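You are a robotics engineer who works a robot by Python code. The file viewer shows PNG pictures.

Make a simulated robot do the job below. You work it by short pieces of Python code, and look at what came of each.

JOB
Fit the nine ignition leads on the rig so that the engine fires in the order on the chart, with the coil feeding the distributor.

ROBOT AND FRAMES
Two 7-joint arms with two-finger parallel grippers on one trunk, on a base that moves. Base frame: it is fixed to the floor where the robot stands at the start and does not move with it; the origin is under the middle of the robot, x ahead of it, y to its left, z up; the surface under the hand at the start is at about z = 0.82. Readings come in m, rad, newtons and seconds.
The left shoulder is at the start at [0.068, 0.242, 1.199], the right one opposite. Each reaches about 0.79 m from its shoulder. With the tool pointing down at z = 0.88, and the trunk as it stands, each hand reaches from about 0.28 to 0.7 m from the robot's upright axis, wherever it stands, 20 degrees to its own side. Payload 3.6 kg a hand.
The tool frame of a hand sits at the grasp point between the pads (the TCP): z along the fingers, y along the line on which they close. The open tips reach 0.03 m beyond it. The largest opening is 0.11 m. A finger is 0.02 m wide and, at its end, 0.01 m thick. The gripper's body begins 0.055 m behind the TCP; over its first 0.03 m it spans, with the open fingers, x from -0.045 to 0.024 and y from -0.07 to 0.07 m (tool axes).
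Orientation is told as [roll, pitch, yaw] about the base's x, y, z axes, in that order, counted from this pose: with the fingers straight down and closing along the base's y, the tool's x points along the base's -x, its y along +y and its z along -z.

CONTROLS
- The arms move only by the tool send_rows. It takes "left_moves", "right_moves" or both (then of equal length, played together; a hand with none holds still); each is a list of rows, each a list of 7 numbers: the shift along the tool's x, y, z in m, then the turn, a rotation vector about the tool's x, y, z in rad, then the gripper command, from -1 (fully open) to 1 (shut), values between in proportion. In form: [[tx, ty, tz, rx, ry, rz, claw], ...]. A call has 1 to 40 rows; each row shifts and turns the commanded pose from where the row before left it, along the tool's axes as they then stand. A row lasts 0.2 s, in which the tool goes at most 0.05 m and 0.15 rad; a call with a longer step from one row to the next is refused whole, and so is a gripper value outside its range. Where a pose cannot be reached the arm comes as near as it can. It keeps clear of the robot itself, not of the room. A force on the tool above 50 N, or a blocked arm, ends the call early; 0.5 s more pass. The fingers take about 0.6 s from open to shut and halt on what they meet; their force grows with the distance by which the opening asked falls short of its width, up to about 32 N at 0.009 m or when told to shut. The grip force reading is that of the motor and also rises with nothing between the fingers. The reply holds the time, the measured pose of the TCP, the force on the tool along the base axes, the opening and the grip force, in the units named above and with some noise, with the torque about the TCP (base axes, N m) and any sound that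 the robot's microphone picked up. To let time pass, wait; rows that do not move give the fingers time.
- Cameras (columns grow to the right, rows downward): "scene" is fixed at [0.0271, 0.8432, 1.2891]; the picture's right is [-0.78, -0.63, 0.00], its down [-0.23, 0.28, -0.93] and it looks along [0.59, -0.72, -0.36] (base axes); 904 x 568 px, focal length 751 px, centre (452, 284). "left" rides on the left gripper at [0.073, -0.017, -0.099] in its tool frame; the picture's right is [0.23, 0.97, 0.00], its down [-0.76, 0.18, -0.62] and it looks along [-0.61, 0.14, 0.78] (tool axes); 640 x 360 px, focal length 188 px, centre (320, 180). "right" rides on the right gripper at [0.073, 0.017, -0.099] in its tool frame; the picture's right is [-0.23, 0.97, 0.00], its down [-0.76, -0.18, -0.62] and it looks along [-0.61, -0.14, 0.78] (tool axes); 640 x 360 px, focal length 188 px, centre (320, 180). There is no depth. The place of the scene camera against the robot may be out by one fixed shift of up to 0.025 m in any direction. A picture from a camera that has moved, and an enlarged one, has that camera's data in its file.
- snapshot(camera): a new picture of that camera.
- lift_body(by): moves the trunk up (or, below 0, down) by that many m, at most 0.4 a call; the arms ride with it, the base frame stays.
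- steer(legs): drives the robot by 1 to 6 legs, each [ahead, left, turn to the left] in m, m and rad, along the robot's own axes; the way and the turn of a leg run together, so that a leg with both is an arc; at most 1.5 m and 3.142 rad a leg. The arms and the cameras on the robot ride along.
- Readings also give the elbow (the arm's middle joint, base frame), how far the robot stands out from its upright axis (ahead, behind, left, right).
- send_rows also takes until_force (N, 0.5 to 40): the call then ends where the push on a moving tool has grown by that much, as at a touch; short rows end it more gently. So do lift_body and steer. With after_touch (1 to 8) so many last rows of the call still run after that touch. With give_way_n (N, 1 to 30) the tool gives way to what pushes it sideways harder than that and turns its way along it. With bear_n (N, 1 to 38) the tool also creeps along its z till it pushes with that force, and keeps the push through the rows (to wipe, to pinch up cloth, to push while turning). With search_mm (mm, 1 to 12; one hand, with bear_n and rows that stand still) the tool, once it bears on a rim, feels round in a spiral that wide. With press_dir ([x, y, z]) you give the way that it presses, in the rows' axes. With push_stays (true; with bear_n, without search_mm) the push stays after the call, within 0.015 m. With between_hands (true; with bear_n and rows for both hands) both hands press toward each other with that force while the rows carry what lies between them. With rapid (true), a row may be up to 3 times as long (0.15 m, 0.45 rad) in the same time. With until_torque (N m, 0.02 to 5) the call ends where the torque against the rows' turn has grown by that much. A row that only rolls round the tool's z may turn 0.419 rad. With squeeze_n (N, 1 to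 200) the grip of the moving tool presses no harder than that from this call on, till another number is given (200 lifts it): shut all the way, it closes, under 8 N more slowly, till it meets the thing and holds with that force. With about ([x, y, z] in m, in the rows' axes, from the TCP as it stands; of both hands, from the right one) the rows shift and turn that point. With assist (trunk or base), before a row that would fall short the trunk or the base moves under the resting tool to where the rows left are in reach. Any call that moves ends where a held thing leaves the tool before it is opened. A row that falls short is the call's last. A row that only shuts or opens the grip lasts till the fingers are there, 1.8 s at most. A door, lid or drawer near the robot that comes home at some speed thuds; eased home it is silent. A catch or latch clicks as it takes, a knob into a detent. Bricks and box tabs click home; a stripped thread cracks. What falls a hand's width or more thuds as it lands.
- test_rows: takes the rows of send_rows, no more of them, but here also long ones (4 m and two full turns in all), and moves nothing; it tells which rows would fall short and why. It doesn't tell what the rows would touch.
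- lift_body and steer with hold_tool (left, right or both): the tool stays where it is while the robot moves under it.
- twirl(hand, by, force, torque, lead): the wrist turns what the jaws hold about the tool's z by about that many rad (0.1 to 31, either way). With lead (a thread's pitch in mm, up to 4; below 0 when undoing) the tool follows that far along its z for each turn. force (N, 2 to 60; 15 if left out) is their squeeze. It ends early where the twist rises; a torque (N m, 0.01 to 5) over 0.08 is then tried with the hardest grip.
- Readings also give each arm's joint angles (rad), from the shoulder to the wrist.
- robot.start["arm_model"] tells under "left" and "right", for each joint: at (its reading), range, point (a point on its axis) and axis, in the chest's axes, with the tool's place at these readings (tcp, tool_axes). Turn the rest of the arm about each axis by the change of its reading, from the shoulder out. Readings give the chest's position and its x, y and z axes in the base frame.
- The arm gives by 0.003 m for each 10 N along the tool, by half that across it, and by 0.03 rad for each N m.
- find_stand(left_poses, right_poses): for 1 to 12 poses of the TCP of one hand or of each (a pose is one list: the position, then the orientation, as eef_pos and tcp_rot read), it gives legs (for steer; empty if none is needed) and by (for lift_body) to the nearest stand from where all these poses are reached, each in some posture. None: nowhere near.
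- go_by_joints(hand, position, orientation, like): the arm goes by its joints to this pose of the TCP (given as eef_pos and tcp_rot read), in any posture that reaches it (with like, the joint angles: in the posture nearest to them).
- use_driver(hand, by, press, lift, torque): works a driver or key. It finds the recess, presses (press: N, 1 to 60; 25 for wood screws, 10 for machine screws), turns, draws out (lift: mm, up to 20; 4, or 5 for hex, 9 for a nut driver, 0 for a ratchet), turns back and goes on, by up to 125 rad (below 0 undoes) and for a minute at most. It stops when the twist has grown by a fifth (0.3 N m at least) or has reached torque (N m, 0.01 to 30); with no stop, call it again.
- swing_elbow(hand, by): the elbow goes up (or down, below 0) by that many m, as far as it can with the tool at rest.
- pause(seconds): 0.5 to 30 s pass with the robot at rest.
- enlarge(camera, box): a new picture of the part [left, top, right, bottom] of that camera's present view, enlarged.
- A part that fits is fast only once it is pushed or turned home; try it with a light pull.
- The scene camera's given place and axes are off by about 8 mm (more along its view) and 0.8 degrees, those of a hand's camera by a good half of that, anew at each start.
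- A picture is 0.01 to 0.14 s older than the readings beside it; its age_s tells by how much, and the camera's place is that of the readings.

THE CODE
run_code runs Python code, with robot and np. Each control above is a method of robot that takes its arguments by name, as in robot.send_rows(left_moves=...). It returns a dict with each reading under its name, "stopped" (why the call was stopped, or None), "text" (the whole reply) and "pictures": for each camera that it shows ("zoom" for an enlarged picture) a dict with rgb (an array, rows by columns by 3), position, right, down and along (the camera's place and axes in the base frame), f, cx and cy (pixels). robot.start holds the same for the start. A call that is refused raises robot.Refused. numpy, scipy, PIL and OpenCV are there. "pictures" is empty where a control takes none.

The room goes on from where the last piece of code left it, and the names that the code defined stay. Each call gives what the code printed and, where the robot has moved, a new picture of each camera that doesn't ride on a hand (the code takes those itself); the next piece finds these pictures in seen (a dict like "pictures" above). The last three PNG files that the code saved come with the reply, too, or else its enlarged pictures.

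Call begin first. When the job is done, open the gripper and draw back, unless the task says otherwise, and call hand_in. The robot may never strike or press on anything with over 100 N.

Request:
begin()

```text
The code runs in /workdir/runs/start0.
time_s: 0.0
left_eef_pos: [0.5005, 0.1777, 1.234]
left_tcp_rot: [0.001, 0.002, 0.001]
left_contact_force: [0.1, 0.6, 0.3]
left_wrist_torque: [0.0, 0.0, -0.06]
left_width: 0.1102
left_gripper_force: 0.1
left_joint angles: [2.295, 0.545, -1.738, 1.429, 2.845, -2.231, 1.691]
left_elbow: [0.3044, 0.3819, 1.3523]
right_eef_pos: [0.3706, -0.1789, 1.1337]
right_tcp_rot: [0.001, 0.0, 0.001]
right_contact_force: [-0.6, -0.8, 0.8]
right_wrist_torque: [0.0, 0.0, -0.03]
right_width: 0.1099
right_gripper_force: 0.1
right_joint angles: [2.051, 0.827, -1.513, 2.166, -1.913, 2.091, -2.485]
right_elbow: [0.287, -0.4506, 1.2802]
trunk travel left (down, up): [-0.315, 0.448]
robot x, y, heading: [-0.0007, -0.0012, 0.003]
stands out: [0.555, 0.277, 0.45, 0.515]
chest position: [0.0492, -0.0007, 1.2015]
chest axes: [[0.9908, 0.0, -0.1352], [0.0, 1.0, 0.0], [0.1352, 0.0, 0.9908]]
at 0 s; pictures: scene
```

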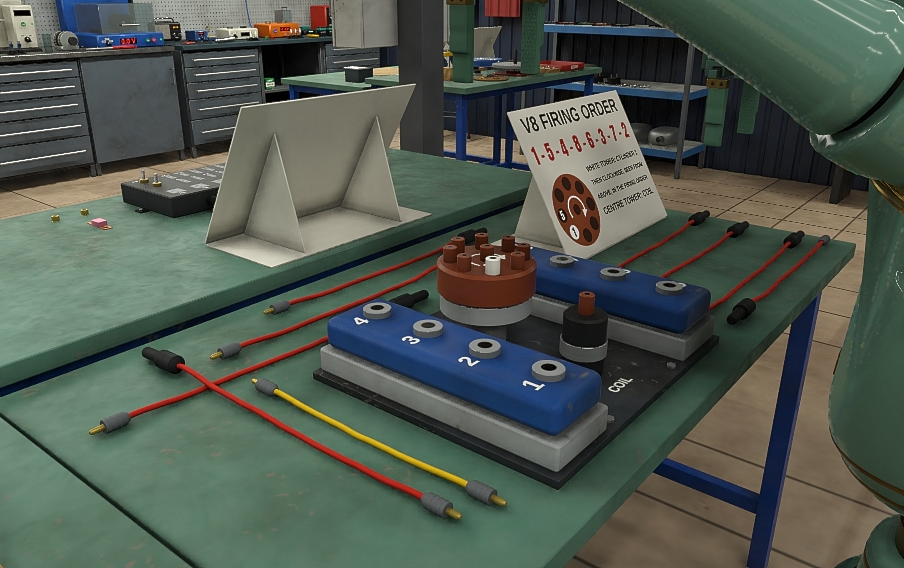

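```python
import numpy as np, json
from PIL import Image
print(robot.start.keys())
print(robot.start['arm_model'])
def save(p,name,scale=1):
    im=Image.fromarray(np.asarray(p['rgb']).astype(np.uint8))
    if scale!=1: im=im.resize((int(im.width*scale),int(im.height*scale)),Image.LANCZOS)
    im.save(name)
r=robot.enlarge(camera='scene',box=[490,80,690,270]); print(r['text']); save(r['pictures']['zoom'],'a.png')
r=robot.snapshot(camera='left'); print(r['text']); save(r['pictures']['left'],'b.png',2)
r=robot.snapshot(camera='right'); save(r['pictures']['right'],'c.png',2)
print({k:v for k,v in r['pictures']['right'].items() if k!='rgb'})
```

```text
dict_keys(['stopped', 'text', 'time_s', 'left_eef_pos', 'left_tcp_rot', 'left_contact_force', 'left_wrist_torque', 'left_width', 'left_gripper_force', 'left_joint angles', 'left_elbow', 'right_eef_pos', 'right_tcp_rot', 'right_contact_force', 'right_wrist_torque', 'right_width', 'right_gripper_force', 'right_joint angles', 'right_elbow', 'trunk travel left (down, up)', 'robot x, y, heading', 'stands out', 'chest position', 'chest axes', 'pictures', 'arm_model'])
{'left': {'at': [2.29458, 0.54402, -1.73922, 1.42908, 2.84558, -2.2314, 1.69053], 'range': [[-1.15192, 2.96706], [-0.40143, 2.56563], [-2.56563, 2.56563], [0.03491, 2.51327], [-2.86234, 2.86234], [-2.86234, 2.86234], [-3.00197, 3.00197]], 'point': [[0.0193, 0.1737, 0.0002], [0.0193, 0.2417, 0.0002], [0.0793, 0.2902, 0.0533], [0.2336, 0.3786, 0.1833], [0.3035, 0.3268, 0.2255], [0.4168, 0.1776, 0.2824], [0.4242, 0.1776, 0.2279]], 'axis': [[0.0, -1.0, 0.0], [-0.6626, 0.0, 0.749], [-0.6408, -0.5176, -0.5669], [0.5883, 0.1434, -0.7959], [-0.5788, 0.762, -0.2905], [-0.9194, 0.1028, 0.3797], [-0.1348, 0.0, 0.9909]], 'slides': [False, False, False, False, False, False, False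], 'tcp': [0.4424, 0.1776, 0.0942], 'tool_axes': [[-0.9909, -0.0007, -0.1348], [-0.0007, 1.0, 0.0], [0.1348, 0.0, -0.9909]]}, 'right': {'at': [2.05129, 0.82729, -1.51337, 2.16543, -1.91218, 2.09125, -2.48605], 'range': [[-1.15192, 2.96706], [-0.40143, 2.56563], [-2.56563, 2.56563], [0.03491, 2.51327], [-2.86234, 2.86234], [-2.86234, 2.86234], [-3.00197, 3.00197]], 'point': [[0.0193, -0.1737, 0.0002], [0.0193, -0.2417, 0.0002], [0.0755, -0.3106, 0.0295], [0.2248, -0.4516, 0.1093], [0.2662, -0.3688, 0.1369], [0.3018, -0.1784, 0.166], [0.3092, -0.1784, 0.1115]], 'axis': [[0.0, -1.0, 0.0], [0.4626, 0.0, -0.8866], [0.6001, -0.7361, 0.3132], [-0.4993, -0.0388, 0.8656], [0.1816, 0.9721, 0.1483], [-0.4557, 0.6862, -0.567], [0.135, -0.0002, -0.9908]], 'slides': [False, False, False, False, False, False, False], 'tcp': [0.3274, -0.1785, -0.0223], 'tool_axes': [[-0.9908, -0.0002, -0.135], [-0.0002, 1.0, -0.0002], [0.135, -0.0002, -0.9908]]}}
2.99 times; it has an f, cx and cy of its own
taken
{'position': array([ 0.2966, -0.1611,  1.2325]), 'right': array([ 2.257e-01,  9.742e-01, -2.000e-04]), 'down': array([ 0.7626, -0.1765,  0.6223]), 'along': array([ 0.6062, -0.1406, -0.7827]), 'f': 187.5, 'cx': 320.0, 'cy': 180.0, 'age_s': 0.08}
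at 0 s; pictures: a.png, b.png, c.png
```

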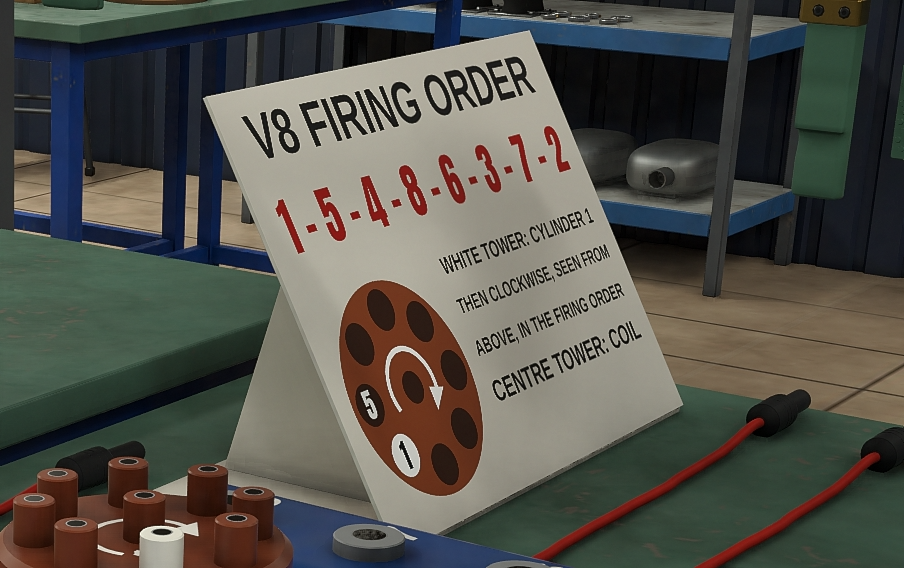

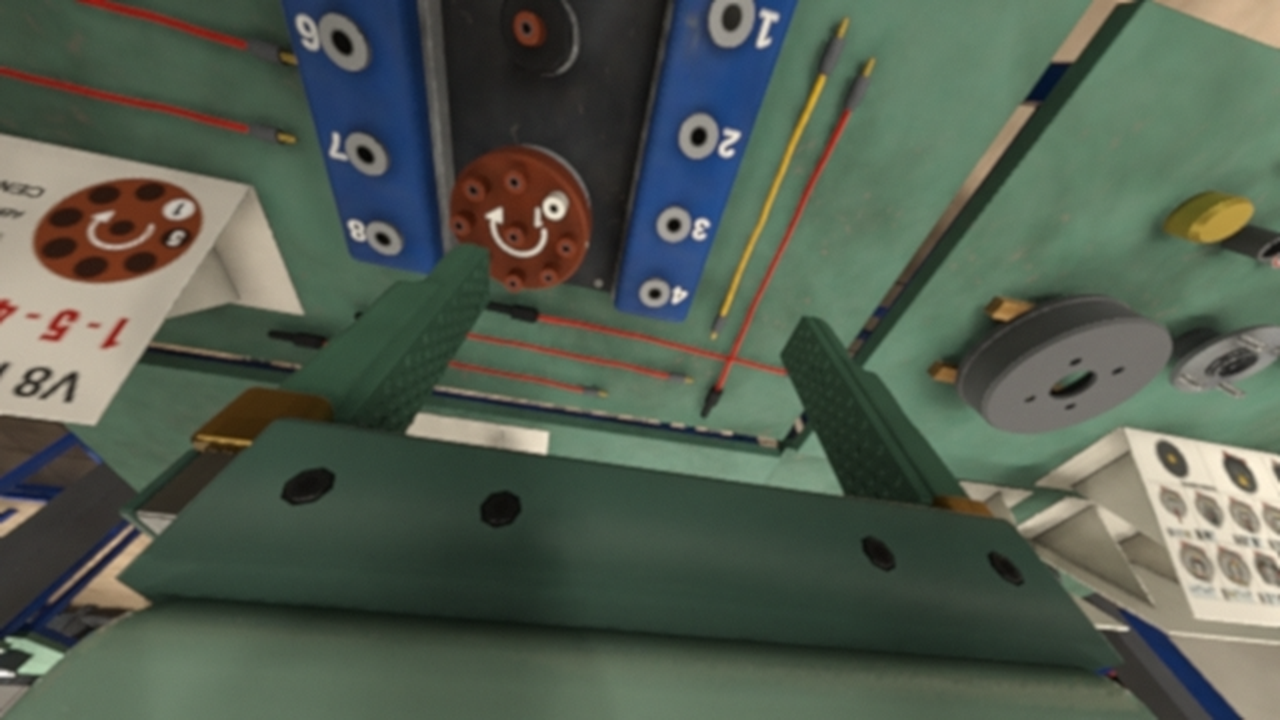

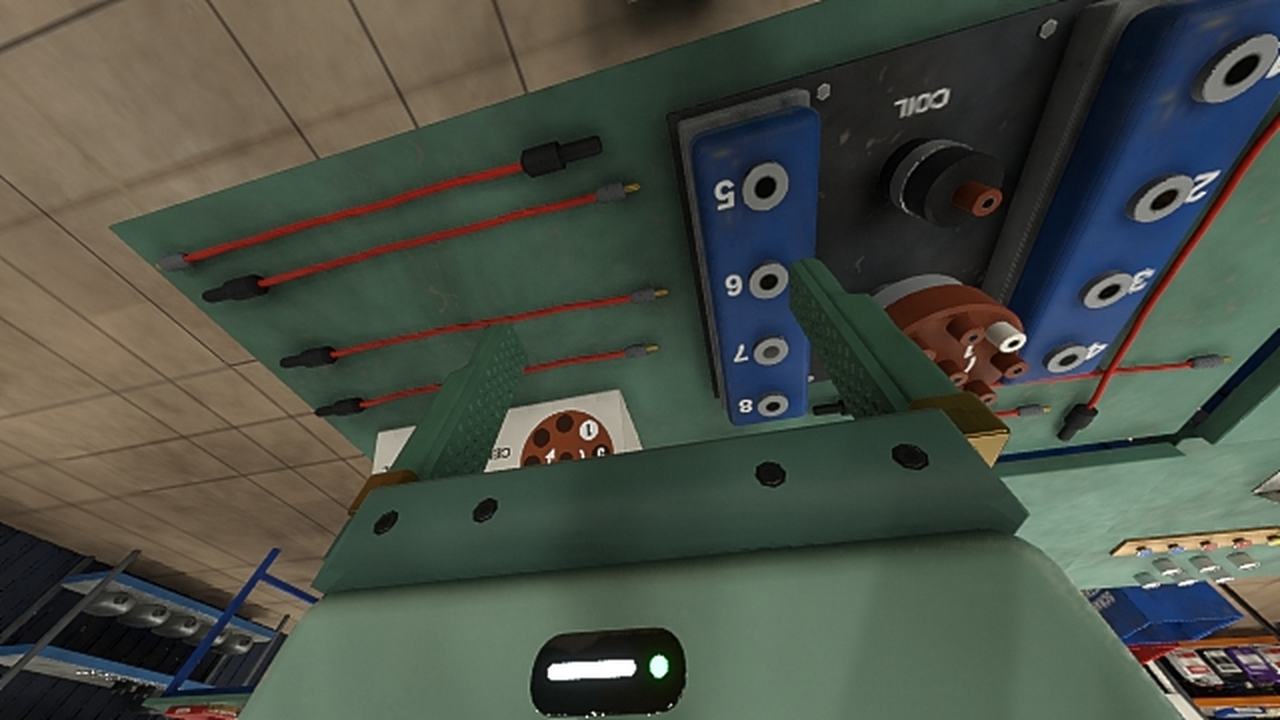

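```python
r=robot.enlarge(camera='scene',box=[420,210,640,370]); save(r['pictures']['zoom'],'a.png')
r=robot.enlarge(camera='scene',box=[70,290,330,460]); save(r['pictures']['zoom'],'b.png')
r=robot.enlarge(camera='scene',box=[640,190,860,340]); save(r['pictures']['zoom'],'c.png')
print({k:v for k,v in r['pictures']['zoom'].items() if k!='rgb'})
print({k:v for k,v in robot.start['pictures']['scene'].items() if k!='rgb'})
```

```text
{'position': array([0.0271, 0.8432, 1.2891]), 'right': array([-0.7763, -0.6304,  0.    ]), 'down': array([-0.2299,  0.2831, -0.9311]), 'along': array([ 0.5869, -0.7228, -0.3647]), 'f': 2844.3, 'cx': -676.4, 'cy': 355.9, 'age_s': 0.102}
{'position': array([0.0271, 0.8432, 1.2891]), 'right': array([-0.7763, -0.6304,  0.    ]), 'down': array([-0.2299,  0.2831, -0.9311]), 'along': array([ 0.5869, -0.7228, -0.3647]), 'f': 751.1, 'cx': 452.0, 'cy': 284.0, 'age_s': 0.102}
at 0 s; pictures: a.png, b.png, c.png
```

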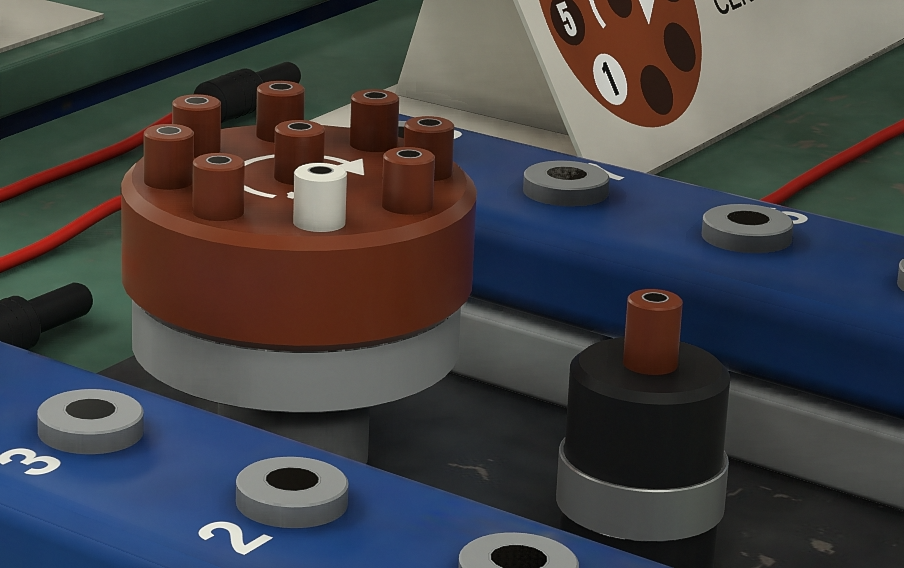

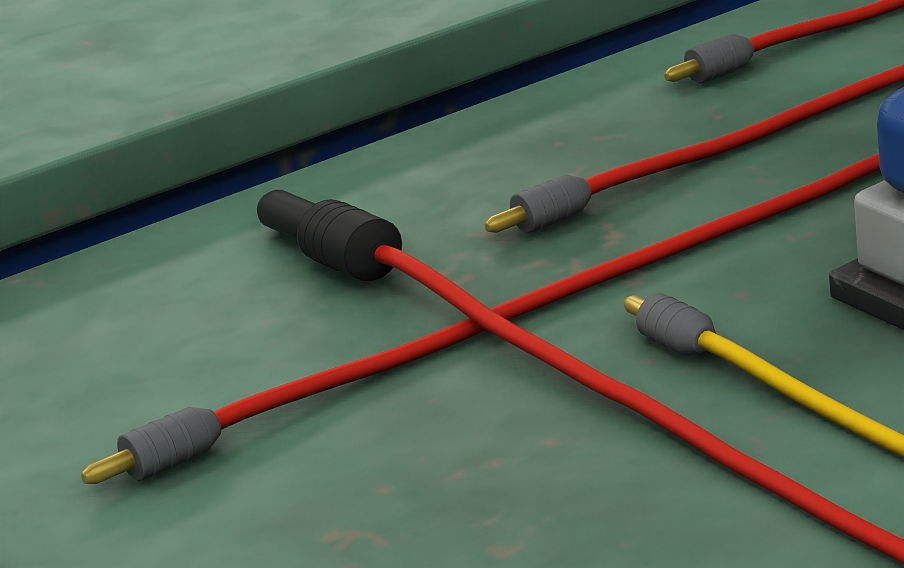

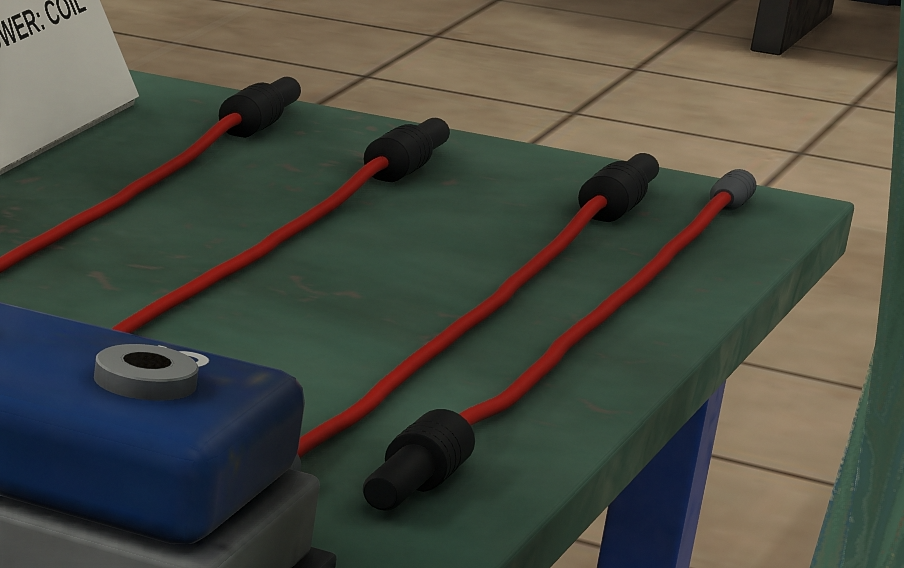

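```python
import time, cv2
from scipy.spatial.transform import Rotation as Rot
np.set_printoptions(precision=4,suppress=True,linewidth=160)
R0=np.diag([-1.,1,-1])
def rpy2R(e): return Rot.from_euler('xyz',e).as_matrix()@R0
def R2rpy(R): return Rot.from_matrix(R@R0).as_euler('xyz')
def ray(p,u,v):
    d=np.array(p['along'])+np.array(p['right'])*(u-p['cx'])/p['f']+np.array(p['down'])*(v-p['cy'])/p['f']
    return np.array(p['position']),d/np.linalg.norm(d)
def onz(p,u,v,z):
    o,d=ray(p,u,v); return o+d*(z-o[2])/d[2]
def proj(p,X):
    d=np.array(X)-np.array(p['position']); a=d@np.array(p['along'])
    return np.array([p['cx']+p['f']*(d@np.array(p['right']))/a,p['cy']+p['f']*(d@np.array(p['down']))/a]).T
def tri(rs):
    A=np.zeros((3,3));b=np.zeros(3)
    for o,d in rs:
        M=np.eye(3)-np.outer(d,d);A+=M;b+=M@o
    X=np.linalg.solve(A,b)
    return X,[round(float(np.linalg.norm(np.cross(X-o,d))),4) for o,d in rs]
S0=robot.start['pictures']['scene']
L0=robot.snapshot(camera='left')['pictures']['left']
Rr0=robot.snapshot(camera='right')['pictures']['right']
pts={'w1':((549,367),(731,19),(1240,68)),'w2':((485,345),(698,135),(1163,197)),'w3':((428,325),(674,224),(1109,289)),'w4':((377,307),(654,293),(1070,357)),
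'white':((493,258),(554,208),(1011,343)),'coil':((587,294),(525,27),(988,202)),'w6':((613,271),(343,42),(768,281)),'w7':((562,258),(366,154),(770,350))}
for k,(s,l,r_) in pts.items():
    print(k,*tri([ray(S0,*s),ray(L0,l[0]/2,l[1]/2),ray(Rr0,r_[0]/2,r_[1]/2)]))
for nm,uv in dict(a_boot=(162,358),a_term=(437,505),y1=(265,386),y2=(482,491),b_term=(113,422),b_boot=(408,300),c_term=(229,350),d_term=(279,307),d_boot=(470,236),e_boot=(698,219),f_boot=(737,230),g_boot=(793,240),h_term=(824,240),h_boot=(742,310)).items():
    print(nm,onz(S0,*uv,0.83))
```

```text
w1 [0.3889 0.2277 0.9174] [0.0047, 0.0051, 0.0016]
w2 [0.473  0.2282 0.9169] [0.0047, 0.0047, 0.0011]
w3 [0.558  0.2294 0.9171] [0.0038, 0.0031, 0.0009]
w4 [0.6425 0.2299 0.9179] [0.0032, 0.0022, 0.0022]
white [0.5531 0.1076 0.9703] [0.0032, 0.0034, 0.0003]
coil [0.4329 0.0712 0.942 ] [0.0057, 0.0064, 0.001]
w6 [ 0.4765 -0.0827  0.9179] [0.0057, 0.0059, 0.0004]
w7 [ 0.5608 -0.0821  0.9174] [0.0052, 0.0048, 0.002]
a_boot [0.8961 0.3891 0.83  ]
a_term [0.4115 0.3925 0.83  ]
y1 [0.7272 0.3502 0.83  ]
y2 [0.391  0.3482 0.83  ]
b_term [0.7941 0.5122 0.83  ]
b_boot [0.7763 0.0315 0.83  ]
c_term [0.8467 0.318  0.83  ]
d_term [0.9129 0.1789 0.83  ]
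d_boot [ 0.9041 -0.294   0.83  ]
e_boot [ 0.5968 -0.6979  0.83  ]
f_boot [ 0.5033 -0.6714  0.83  ]
g_boot [ 0.3941 -0.6749  0.83  ]
h_term [ 0.3467 -0.7134  0.83  ]
h_boot [ 0.35  -0.263  0.83 ]
at 0 s; pictures: none, as the robot has not moved
```

```python
ST=dict(robot.start)
GR={'left':-1.0,'right':-1.0}
def upd(r):
    for k,v in r.items():
        if k not in('pictures',): ST[k]=v
    return r
def pose(h): return np.array(ST[h+'_eef_pos'],float),rpy2R(ST[h+'_tcp_rot'])
def brief(h=None):
    for hh in ([h] if h else ['left','right']):
        print(hh,'t',ST['time_s'],'p',np.array(ST[hh+'_eef_pos']),'rpy',np.array(ST[hh+'_tcp_rot']),'F',ST[hh+'_contact_force'],'w',ST[hh+'_width'],'gf',ST[hh+'_gripper_force'],'q',ST[hh+'_joint angles'],'stop',ST['stopped'])
def mkrows(p0,R0_,wps,g,step=0.03,rstep=0.1,nmin=1):
    rows=[];p=p0.copy();R=R0_.copy()
    for (p1,R1) in wps:
        p1=np.array(p1,float)
        rv=Rot.from_matrix(R.T@R1).as_rotvec()
        n=max(nmin,int(np.ceil(np.linalg.norm(p1-p)/step)),int(np.ceil(np.linalg.norm(rv)/rstep)))
        dp=(p1-p)/n; dR=Rot.from_rotvec(rv/n).as_matrix()
        for i in range(n):
            rows.append([float(x) for x in list(R.T@dp)+list(rv/n)+[g]])
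            R=R@dR
        p=p1
    return rows
def extra(r):
    # print unusual lines of the reply
    skip=('time_s','left_','right_','trunk travel','robot x','stands out','chest ')
    for l in r['text'].split('\n'):
        if l.strip() and not l.startswith(skip): print('  >>',l)
def send(h,rows,**kw):
    r=None
    for i in range(0,len(rows),40):
        r=upd(robot.send_rows(**{h+'_moves':rows[i:i+40]},**kw)); extra(r)
        if r['stopped']: print('STOPPED',r['stopped']); break
    return r
def move(h,p=None,R=None,g=None,step=0.03,rstep=0.1,wps=None,**kw):
    p0,Rc=pose(h)
    if g is not None: GR[h]=g
    if wps is None: wps=[(p0 if p is None else p,Rc if R is None else R)]
    return send(h,mkrows(p0,Rc,wps,GR[h],step,rstep),**kw)
def test(h,wps,start=None):
    p0,Rc=pose(h)
    rows=mkrows(p0,Rc,wps,GR[h],0.05,0.15)
    r=robot.test_rows(**{h+'_moves':rows[:40]}); print(r['text']); return r
PIC={}
def snap(cam,name=None):
    p=robot.snapshot(camera=cam)['pictures'][cam]
    if cam!='scene': p['pose']=pose(cam)
    p['cam']=cam
    if name: PIC[name]=p
    return p
def zoom(cam,box,name=None):
    p=robot.enlarge(camera=cam,box=[int(round(b)) for b in box])['pictures']['zoom']
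    if cam!='scene': p['pose']=pose(cam)
    p['cam']=cam
    if name: PIC[name]=p
    return p
test('left',[([0.55,0.42,1.15],rpy2R([0,0,0]))])
test('right',[([0.55,0.0,1.2],rpy2R([0,0,0]))])
r=move('left',[0.55,0.42,1.15],rpy2R([0,0,0])); print(r['text']); print(r['pictures'].keys())
save(snap('left','l1'),'a.png',2)
```

```text
every row is in reach
every row is in reach
  >> left joints allow a turn about the tool's z of: [4.538, -2.269]
time_s: 2.5
left_eef_pos: [0.5485, 0.4207, 1.1518]
left_tcp_rot: [0.001, 0.002, 0.001]
left_contact_force: [0.5, 0.4, 0.2]
left_wrist_torque: [0.02, 0.03, 0.03]
left_width: 0.1102
left_gripper_force: 0.0
left_joint angles: [2.047, 0.902, -1.662, 1.169, 2.532, -2.29, 1.11]
left_elbow: [0.2724, 0.4694, 1.2676]
right_eef_pos: [0.3705, -0.1791, 1.1338]
right_tcp_rot: [0.001, 0.002, 0.001]
right_contact_force: [-0.1, 0.0, 0.4]
right_wrist_torque: [0.01, 0.0, -0.04]
right_width: 0.1099
right_gripper_force: 0.1
right_joint angles: [2.051, 0.827, -1.513, 2.166, -1.911, 2.091, -2.487]
right_elbow: [0.287, -0.4506, 1.2802]
left joints allow a turn about the tool's z of: [4.538, -2.269]
trunk travel left (down, up): [-0.315, 0.448]
robot x, y, heading: [-0.0007, -0.0012, 0.003]
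stands out: [0.607, 0.277, 0.533, 0.515]
chest position: [0.0491, -0.0009, 1.2015]
chest axes: [[0.9908, 0.0, -0.1351], [0.0, 1.0, 0.0002], [0.1351, -0.0002, 0.9908]]
dict_keys([])
at 2 s; pictures: scene, a.png
```

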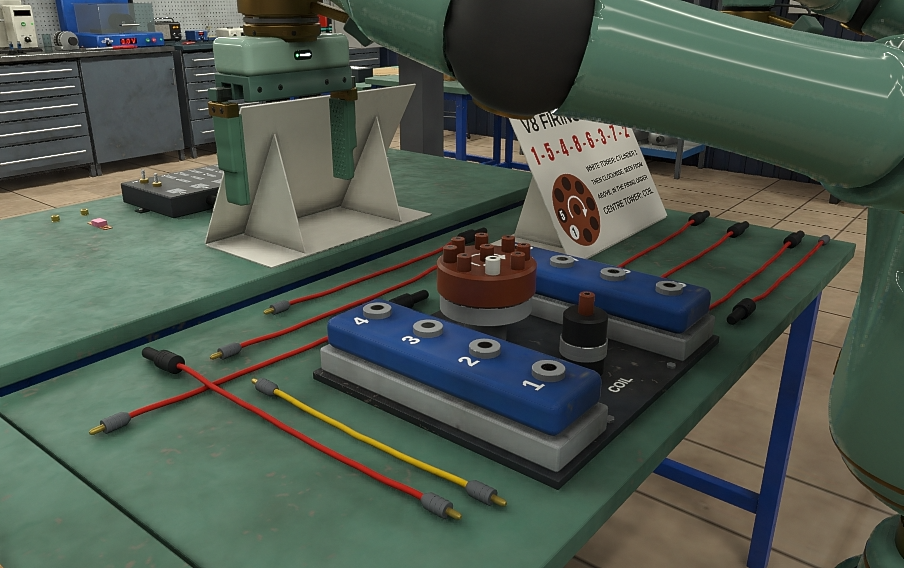

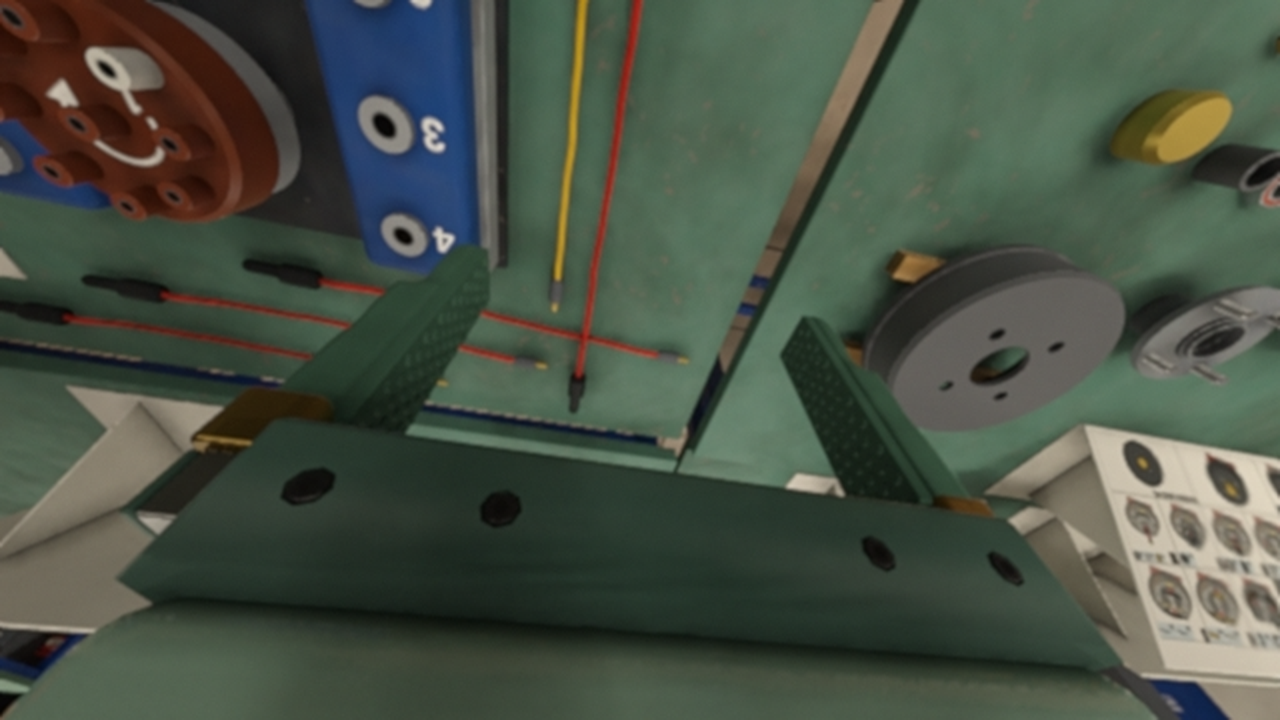

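```python
r=move('right',[0.5,0.02,1.16],rpy2R([0,0,0])); brief('right')
p=snap('right','r1'); save(p,'a.png',2)
z=zoom('right',[200,0,520,180]); save(z,'b.png'); print(z['rgb'].shape,z['f'])
```

```text
>> right joints allow a turn about the tool's z of: [6.109, -0.349]
right t 5.1 p [0.5003 0.0229 1.1636] rpy [0.001 0.002 0.001] F [0.4, -0.7, 0.7] w 0.1099 gf 0.0 q [2.082, 0.047, -1.621, 1.194, -1.906, 2.068, -2.684] stop None
(360, 640, 3) 374.9
at 5 s; pictures: scene, a.png, b.png
```

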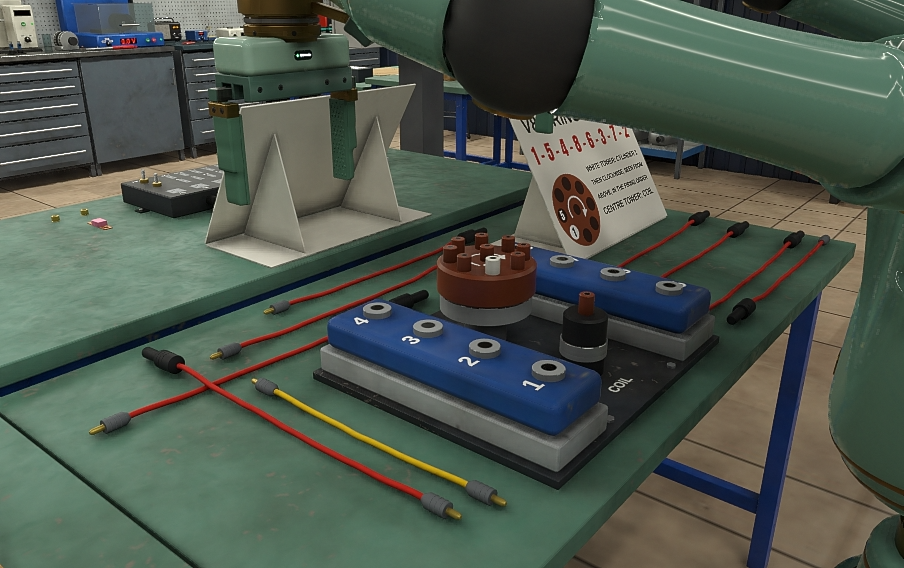

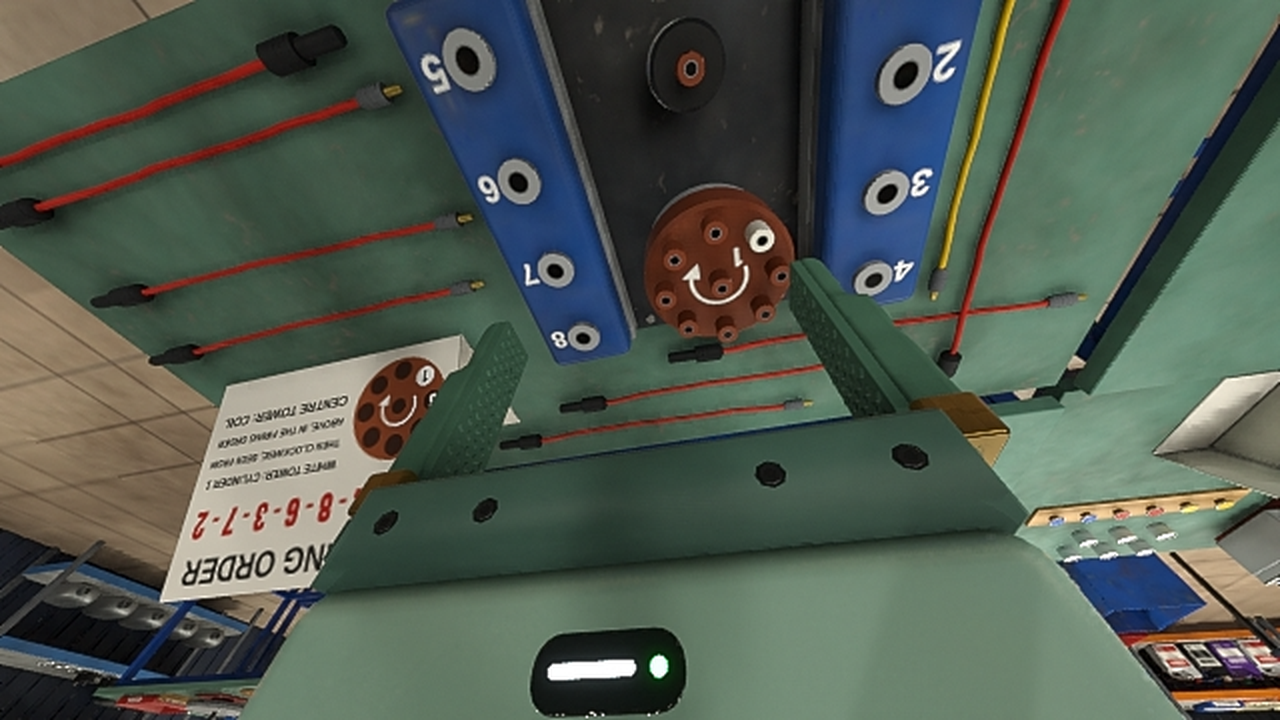

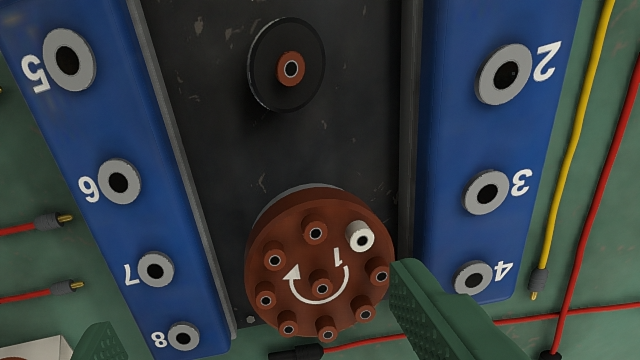

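```python
tw={'t1':(361,240),'t5':(382,276),'t4':(366,314),'t8':(328,335),'t6':(289,329),'t3':(266,300),'t7':(275,260),'t2':(315,233),'tc':(323,288)}
P={}
for k,uv in tw.items(): P[k]=onz(z,*uv,0.970)
P['coil']=onz(z,291,68,0.942)
for k,uv in {'w5':(68,60),'w6':(119,182),'w7':(153,270),'w8':(184,338),'w2':(506,74),'w3':(486,194),'w4':(474,280)}.items(): P[k]=onz(z,*uv,0.917)
P['w1']=2*P['w2']-P['w3']
for k in P: print(k,P[k], np.round(np.degrees(np.arctan2(*(P[k]-P['tc'])[1::-1])),1), round(np.linalg.norm((P[k]-P['tc'])[:2]),4))
from scipy import ndimage as ndi
def findhole(p,X,rad,tol=0.012):
    """dark ellipse of radius rad near the projection of X"""
    g=cv2.cvtColor(np.asarray(p['rgb']).astype(np.uint8),cv2.COLOR_RGB2GRAY).astype(np.float32)
    g=cv2.GaussianBlur(g,(0,0),0.8)
    ang=np.linspace(0,2*np.pi,36,endpoint=False)
    circ=np.c_[np.cos(ang),np.sin(ang),0*ang]
    c0=proj(p,X); e=proj(p,X+rad*circ)-c0
    sc=p['f']/((X-np.array(p['position']))@np.array(p['along']))
    T=int(tol*sc)
    def score(cs,s=1.0):
        def samp(k):
            q=cs[:,None,:]+k*s*e[None]
            return ndi.map_coordinates(g,[q[...,1]-0.5,q[...,0]-0.5],order=1,mode='nearest')
        inn=(samp(0.75)+samp(0.4))/2; out=samp(1.25)
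        d=(out-inn)/(out+inn+20)
        return d.mean(1)-0.7*d.std(1)
    st=max(1,T//40)
    gx,gy=np.meshgrid(np.arange(-T,T+1,st),np.arange(-T,T+1,st)); cs=c0+np.c_[gx.ravel(),gy.ravel()]
    s=score(cs); c=cs[s.argmax()]; best=s.max()
    for it in range(3):
        ks=np.linspace(0.55,1.4,50)
        q=c[None,None]+ks[:,None,None]*e[None]
        v=ndi.map_coordinates(g,[q[...,1]-0.5,q[...,0]-0.5],order=1,mode='nearest')
        lo=v[:6].mean(0); hi=v[22:].max(0); mid=(lo+hi)/2
        kk=np.array([np.interp(mid[i],np.maximum.accumulate(v[:,i])+1e-6*np.arange(50),ks) for i in range(len(ang))])
        pts=c+kk[:,None]*e
        A=np.zeros((len(ang),3)); A[:,0]=1; A[:,1:]=circ[:,:2]
        sol,*_=np.linalg.lstsq(A,kk,rcond=None); res=(kk-A@sol).std()
        c=c+(proj(p,X+rad*np.array([sol[1],sol[2],0]))-c0)
    return c,best,sol[0]*rad,res
zs=[]
for k in ['t1','t6','w6','coil']:
    u,v=proj(p,P[k]); q=zoom('right',[u-53,v-30,u+53,v+30] if v>30 else [u-53,0,u+53,60])
    res=findhole(q,P[k],0.0075 if k[0]=='w' else 0.0035); print(k,res,q['f'])
    im=np.array(q['rgb']).astype(np.uint8).copy(); cv2.drawMarker(im,tuple(int(x) for x in res[0]),(0,255,0),cv2.MARKER_CROSS,10); zs.append(im)
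Image.fromarray(np.vstack([np.hstack(zs[:2]),np.hstack(zs[2:])])).save('a.png')
```

```text
t1 [0.5559 0.1082 0.97  ] 136.8 0.0487
t5 [0.5915 0.1245 0.97  ] 89.9 0.0495
t4 [0.6265 0.1104 0.97  ] 45.3 0.0499
t8 [0.6419 0.0749 0.97  ] -0.0 0.0505
t6 [0.6268 0.0401 0.97  ] -44.6 0.0497
t3 [0.5918 0.0249 0.97  ] -89.6 0.0501
t7 [0.5569 0.039  0.97  ] -133.9 0.0499
t2 [0.542  0.0733 0.97  ] -178.1 0.0494
tc [0.5914 0.0749 0.97  ] 0.0 0.0
coil [0.4374 0.0727 0.942 ] -179.2 0.1541
w5 [ 0.3971 -0.0801  0.917 ] -141.4 0.2486
w6 [ 0.4809 -0.0788  0.917 ] -125.7 0.1894
w7 [ 0.5633 -0.0803  0.917 ] -100.3 0.1577
w8 [ 0.6483 -0.0766  0.917 ] -69.4 0.1618
w2 [0.4776 0.2279 0.917 ] 126.7 0.1907
w3 [0.5627 0.2276 0.917 ] 100.7 0.1554
w4 [0.6469 0.2296 0.917 ] 70.3 0.1644
w1 [0.3925 0.2281 0.917 ] 142.4 0.2511
t1 (array([321.0345, 182.8713]), np.float32(0.72880024), np.float64(0.0040794704746844575), np.float64(0.010257927572669846)) 1124.7
t6 (array([315.8275, 179.5284]), np.float32(0.63253325), np.float64(0.0038763528012892338), np.float64(0.014057065379459971)) 1124.7
w6 (array([321.2279, 182.6446]), np.float32(0.7432863), np.float64(0.008247466250292414), np.float64(0.007673854649824282)) 1124.7
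coil (array([317.4978, 183.0551]), np.float32(0.67661345), np.float64(0.003950840664213807), np.float64(0.010718692298878563)) 1124.7
at 5 s; pictures: a.png
```

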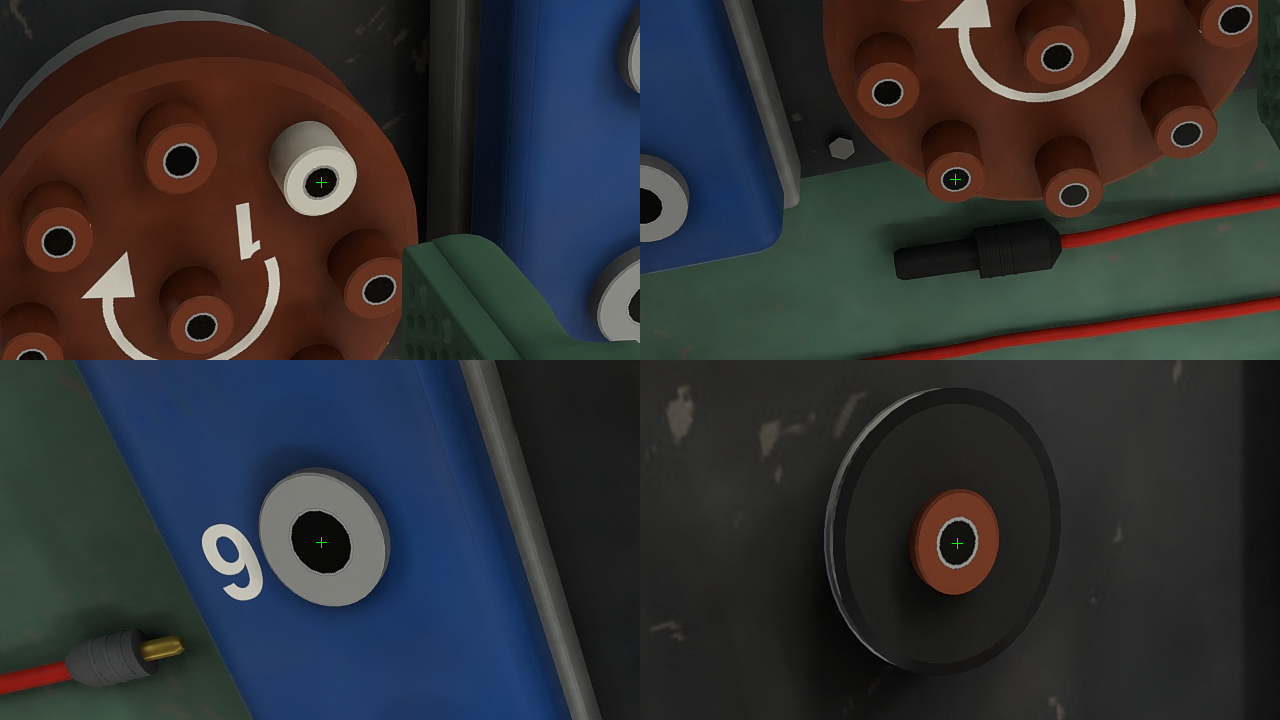

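```python
OBS=[]
def zbox(cam,u,v,k=6):
    W,H=(904,568) if cam=='scene' else (640,360)
    w=W/k;h=H/k
    l=min(max(u-w/2,0),W-w); t=min(max(v-h/2,0),H-h)
    return [l,t,l+w,t+h]
CORR={c:np.zeros(6) for c in('left','right','scene')}
def fix(p):
    """picture with corrected camera pose"""
    if p.get('fixed'): return p
    c=CORR[p['cam']]; Rc=np.array([p['right'],p['down'],p['along']],float).T
    U,_,Vt=np.linalg.svd(Rc); Rc=U@Vt
    q=dict(p); q['position']=np.array(p['position'])+Rc@c[:3]; Rn=Rc@Rot.from_rotvec(c[3:6]).as_matrix()
    q['right'],q['down'],q['along']=Rn.T; q['fixed']=True; q['raw']=p
    return q
def observe(cam,tag,keys=None,tol=0.012):
    p=fix(snap(cam)); out=[]
    W,H=(904,568) if cam=='scene' else (640,360)
    for k in (keys or P):
        if (P[k]-p['position'])@p['along']<0.05: continue
        u,v=proj(p,P[k])
        if not(12<u<W-12 and 12<v<H-12): continue
        if cam!='scene' and v>215: continue
        q=zoom(cam,zbox(cam,u,v)); qf=fix(q)
        rad=0.0082 if k[0]=='w' else 0.004
        c,sc,rr,res=findhole(qf,P[k],rad,tol)
        ok=sc>0.35 and abs(rr/rad-1)<0.15 and res<0.06
        if ok:
            Rc=np.array([q['right'],q['down'],q['along']],float).T
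            OBS.append(dict(cam=cam,tag=tag,k=k,pos=np.array(q['position']),Rc=Rc,n=np.array([(c[0]-q['cx'])/q['f'],(c[1]-q['cy'])/q['f']])))
        out.append(k+('' if ok else '!'))
    print(tag,' '.join(out))
def goto(h,p,R,g=None,tol=0.0006,**kw):
    r=move(h,p,R,g,**kw)
    for i in range(2):
        pp,RR=pose(h)
        if r['stopped'] or (np.linalg.norm(pp-p)<tol and Rot.from_matrix(RR.T@R).magnitude()<0.004): break
        if np.linalg.norm(pp-p)>0.02: print('far off',pp-p); break
        r=move(h,p,R)
    return r
t0=time.time()
observe('right','r1'); print(time.time()-t0)
observe('left','l1')
observe('scene','s',tol=0.012)
for wp in [([0.48,0.02,1.10],[0,0,0.6]),([0.46,-0.08,1.10],[0.0,-0.3,1.0]),([0.45,0.0,1.08],[0,-0.5,0.0])]:
    test('right',[(wp[0],rpy2R(wp[1]))])
```

```text
r1 t1 t5 t4 t8! t6 t3 t7 t2 tc coil w5 w6 w7 w8 w2 w3 w4
12.180358648300171
l1 t1! t5! t4! t8! t6! t2! tc! w3 w4
s t1 t5! t4! t8! t6! t3 t7 t2 tc coil w5 w6 w7 w8! w2 w3 w4 w1
every row is in reach
right hand would fall short: row 6, 7 (row 6: joint 7 at its end (1 is at the shoulder); short by 0.012 m and 0.105 rad; another posture of the arm reaches the last pose; with assist the robot looks for a place from which the rows are in reach)
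every row is in reach
at 5 s; pictures: scene, 067_zoom.png, 068_zoom.png, 069_zoom.png
```

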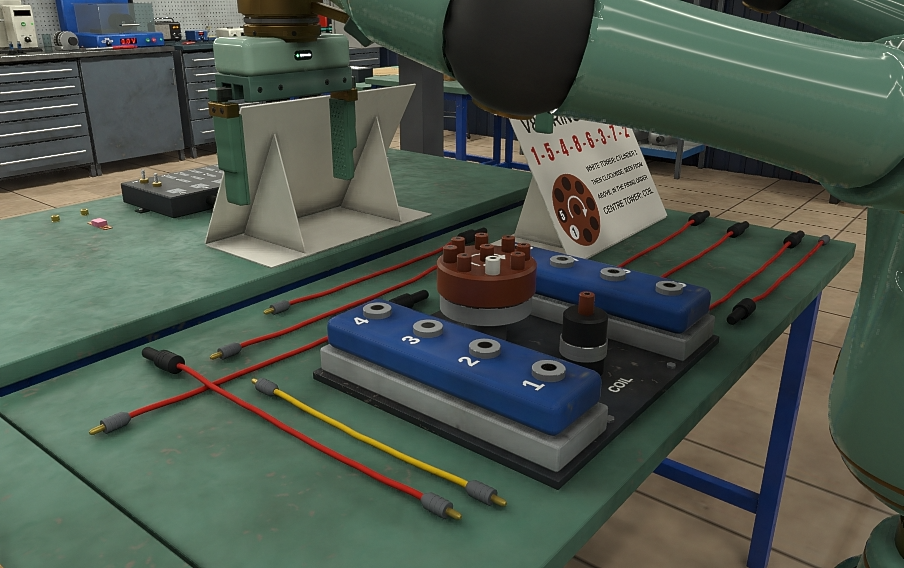

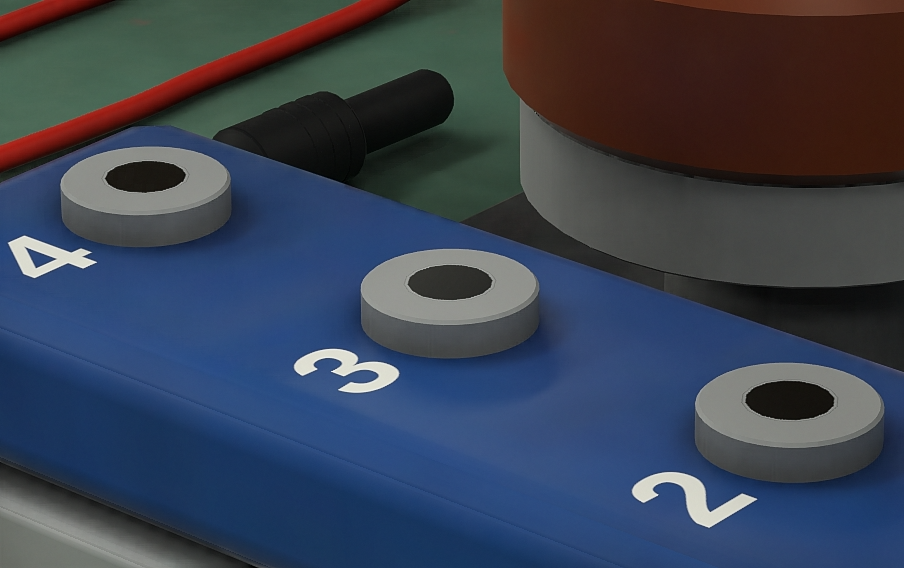

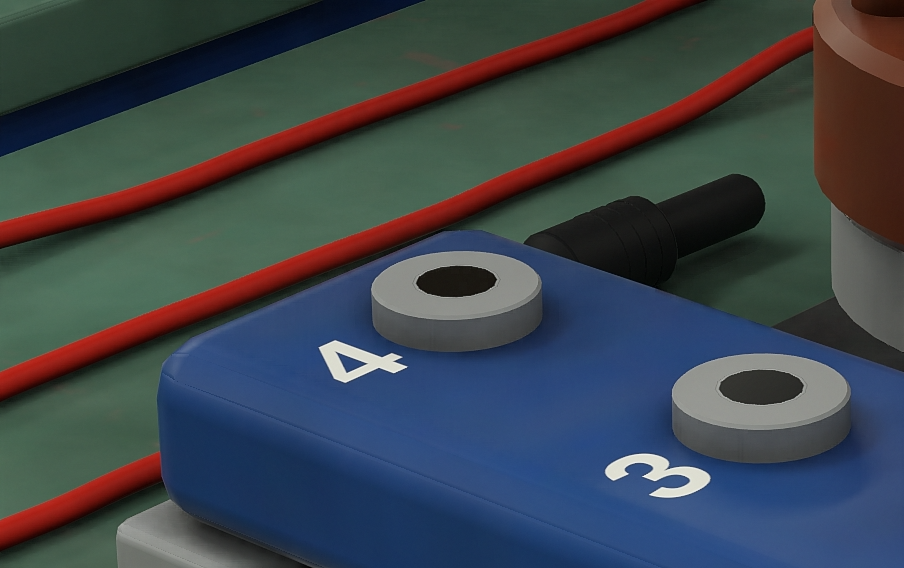

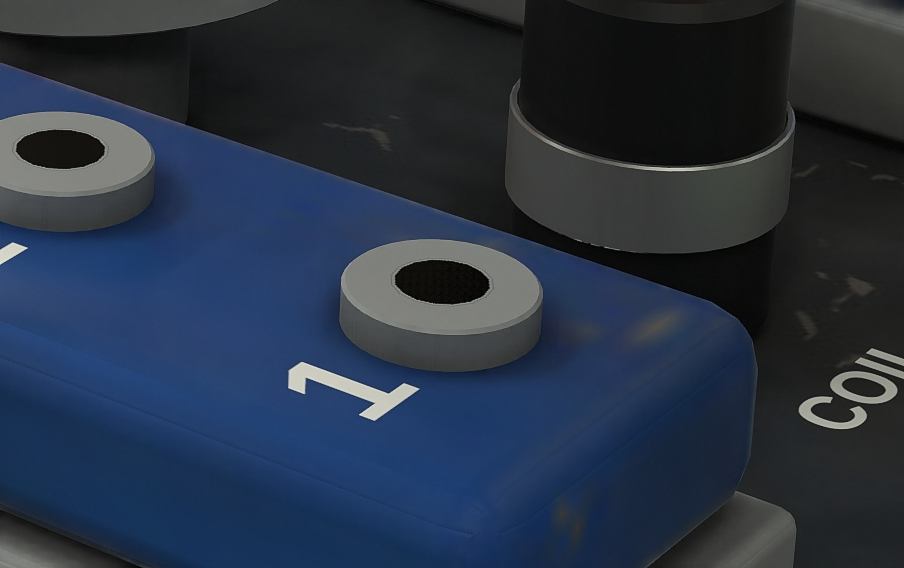

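```python
def tiny(): Image.new('RGB',(8,8)).save('z.png')
def reach(h,wps):
    p0,Rc=pose(h)
    rows=mkrows(p0,Rc,wps,GR[h],0.05,0.15)
    r=robot.test_rows(**{h+'_moves':rows[:40]})
    ok='every row is in reach' in r['text']
    if not ok: print(r['text'])
    return ok
for i,wp in enumerate([([0.50,0.02,1.09],[0,0,0.6]),([0.47,0.02,1.08],[0,-0.5,0.0]),([0.54,0.0,1.08],[0,0.1,-0.7]),([0.55,-0.03,1.08],[0,0.1,-1.5]),([0.40,-0.05,1.08],[0,0,0])]):
    w=(np.array(wp[0]),rpy2R(wp[1]))
    if reach('right',[w]):
        goto('right',*w); brief('right'); observe('right','r%d'%(i+2))
tiny()
```

```text
right hand would fall short: row 4 (row 4: joint 7 at its end (1 is at the shoulder); short by 0.013 m and 0.105 rad; another posture of the arm reaches the last pose; with assist the robot looks for a place from which the rows are in reach)
  >> right joints allow a turn about the tool's z of: [5.236, -1.222]
  >> right joints allow a turn about the tool's z of: [5.236, -1.222]
  >> right joints allow a turn about the tool's z of: [5.236, -1.222]
right t 8.1 p [0.4705 0.018  1.0814] rpy [ 0.003 -0.492 -0.006] F [0.1, -0.4, 0.1] w 0.1099 gf 0.0 q [1.984, 0.183, -1.67, 1.852, -2.386, 1.812, -2.018] stop None
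r3 t1 t5! t4! t8! t6 t3 t7 t2! tc! w6 w7 w8 w3 w4
  >> right joints allow a turn about the tool's z of: [5.411, -0.873]
  >> right joints allow a turn about the tool's z of: [5.411, -0.873]
  >> right joints allow a turn about the tool's z of: [5.411, -0.873]
right t 11.9 p [0.5387 0.0001 1.0814] rpy [ 0.001  0.1   -0.7  ] F [-0.3, 0.8, 0.0] w 0.1099 gf 0.1 q [1.866, 0.096, -1.571, 1.114, -2.004, 2.005, -2.075] stop None
r4 t1 t5 t4 t8 t6! t3 t7 t2 tc w5 w6 w7 w8
  >> right joints allow a turn about the tool's z of: [4.538, -1.745]
  >> right joints allow a turn about the tool's z of: [4.538, -1.745]
  >> right joints allow a turn about the tool's z of: [4.538, -1.745]
right t 15.1 p [ 0.5487 -0.0299  1.0807] rpy [ 0.     0.092 -1.499] F [0.6, -0.9, -0.3] w 0.1099 gf 0.0 q [1.801, 0.211, -1.466, 1.241, -2.136, 2.007, -1.267] stop None
r5 t6 t3 t7 coil! w5 w6 w7 w8!
  >> right joints allow a turn about the tool's z of: [5.76, -0.698]
  >> right joints allow a turn about the tool's z of: [5.76, -0.698]
  >> right joints allow a turn about the tool's z of: [5.76, -0.698]
right t 19.9 p [ 0.4006 -0.0495  1.0789] rpy [-0.001 -0.001  0.003] F [-0.2, 0.0, -0.3] w 0.1099 gf 0.1 q [1.908, 0.398, -1.548, 1.93, -2.002, 1.955, -2.244] stop None
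r6 t1! t5! t7! t2! tc! coil w5 w6 w7 w2 w3 w4! w1
at 20 s; pictures: scene, z.png
```

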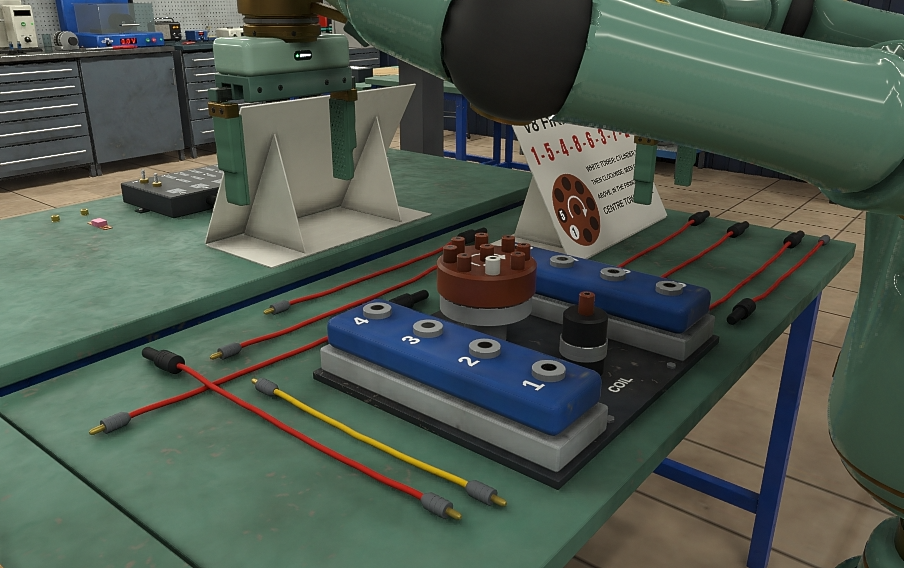

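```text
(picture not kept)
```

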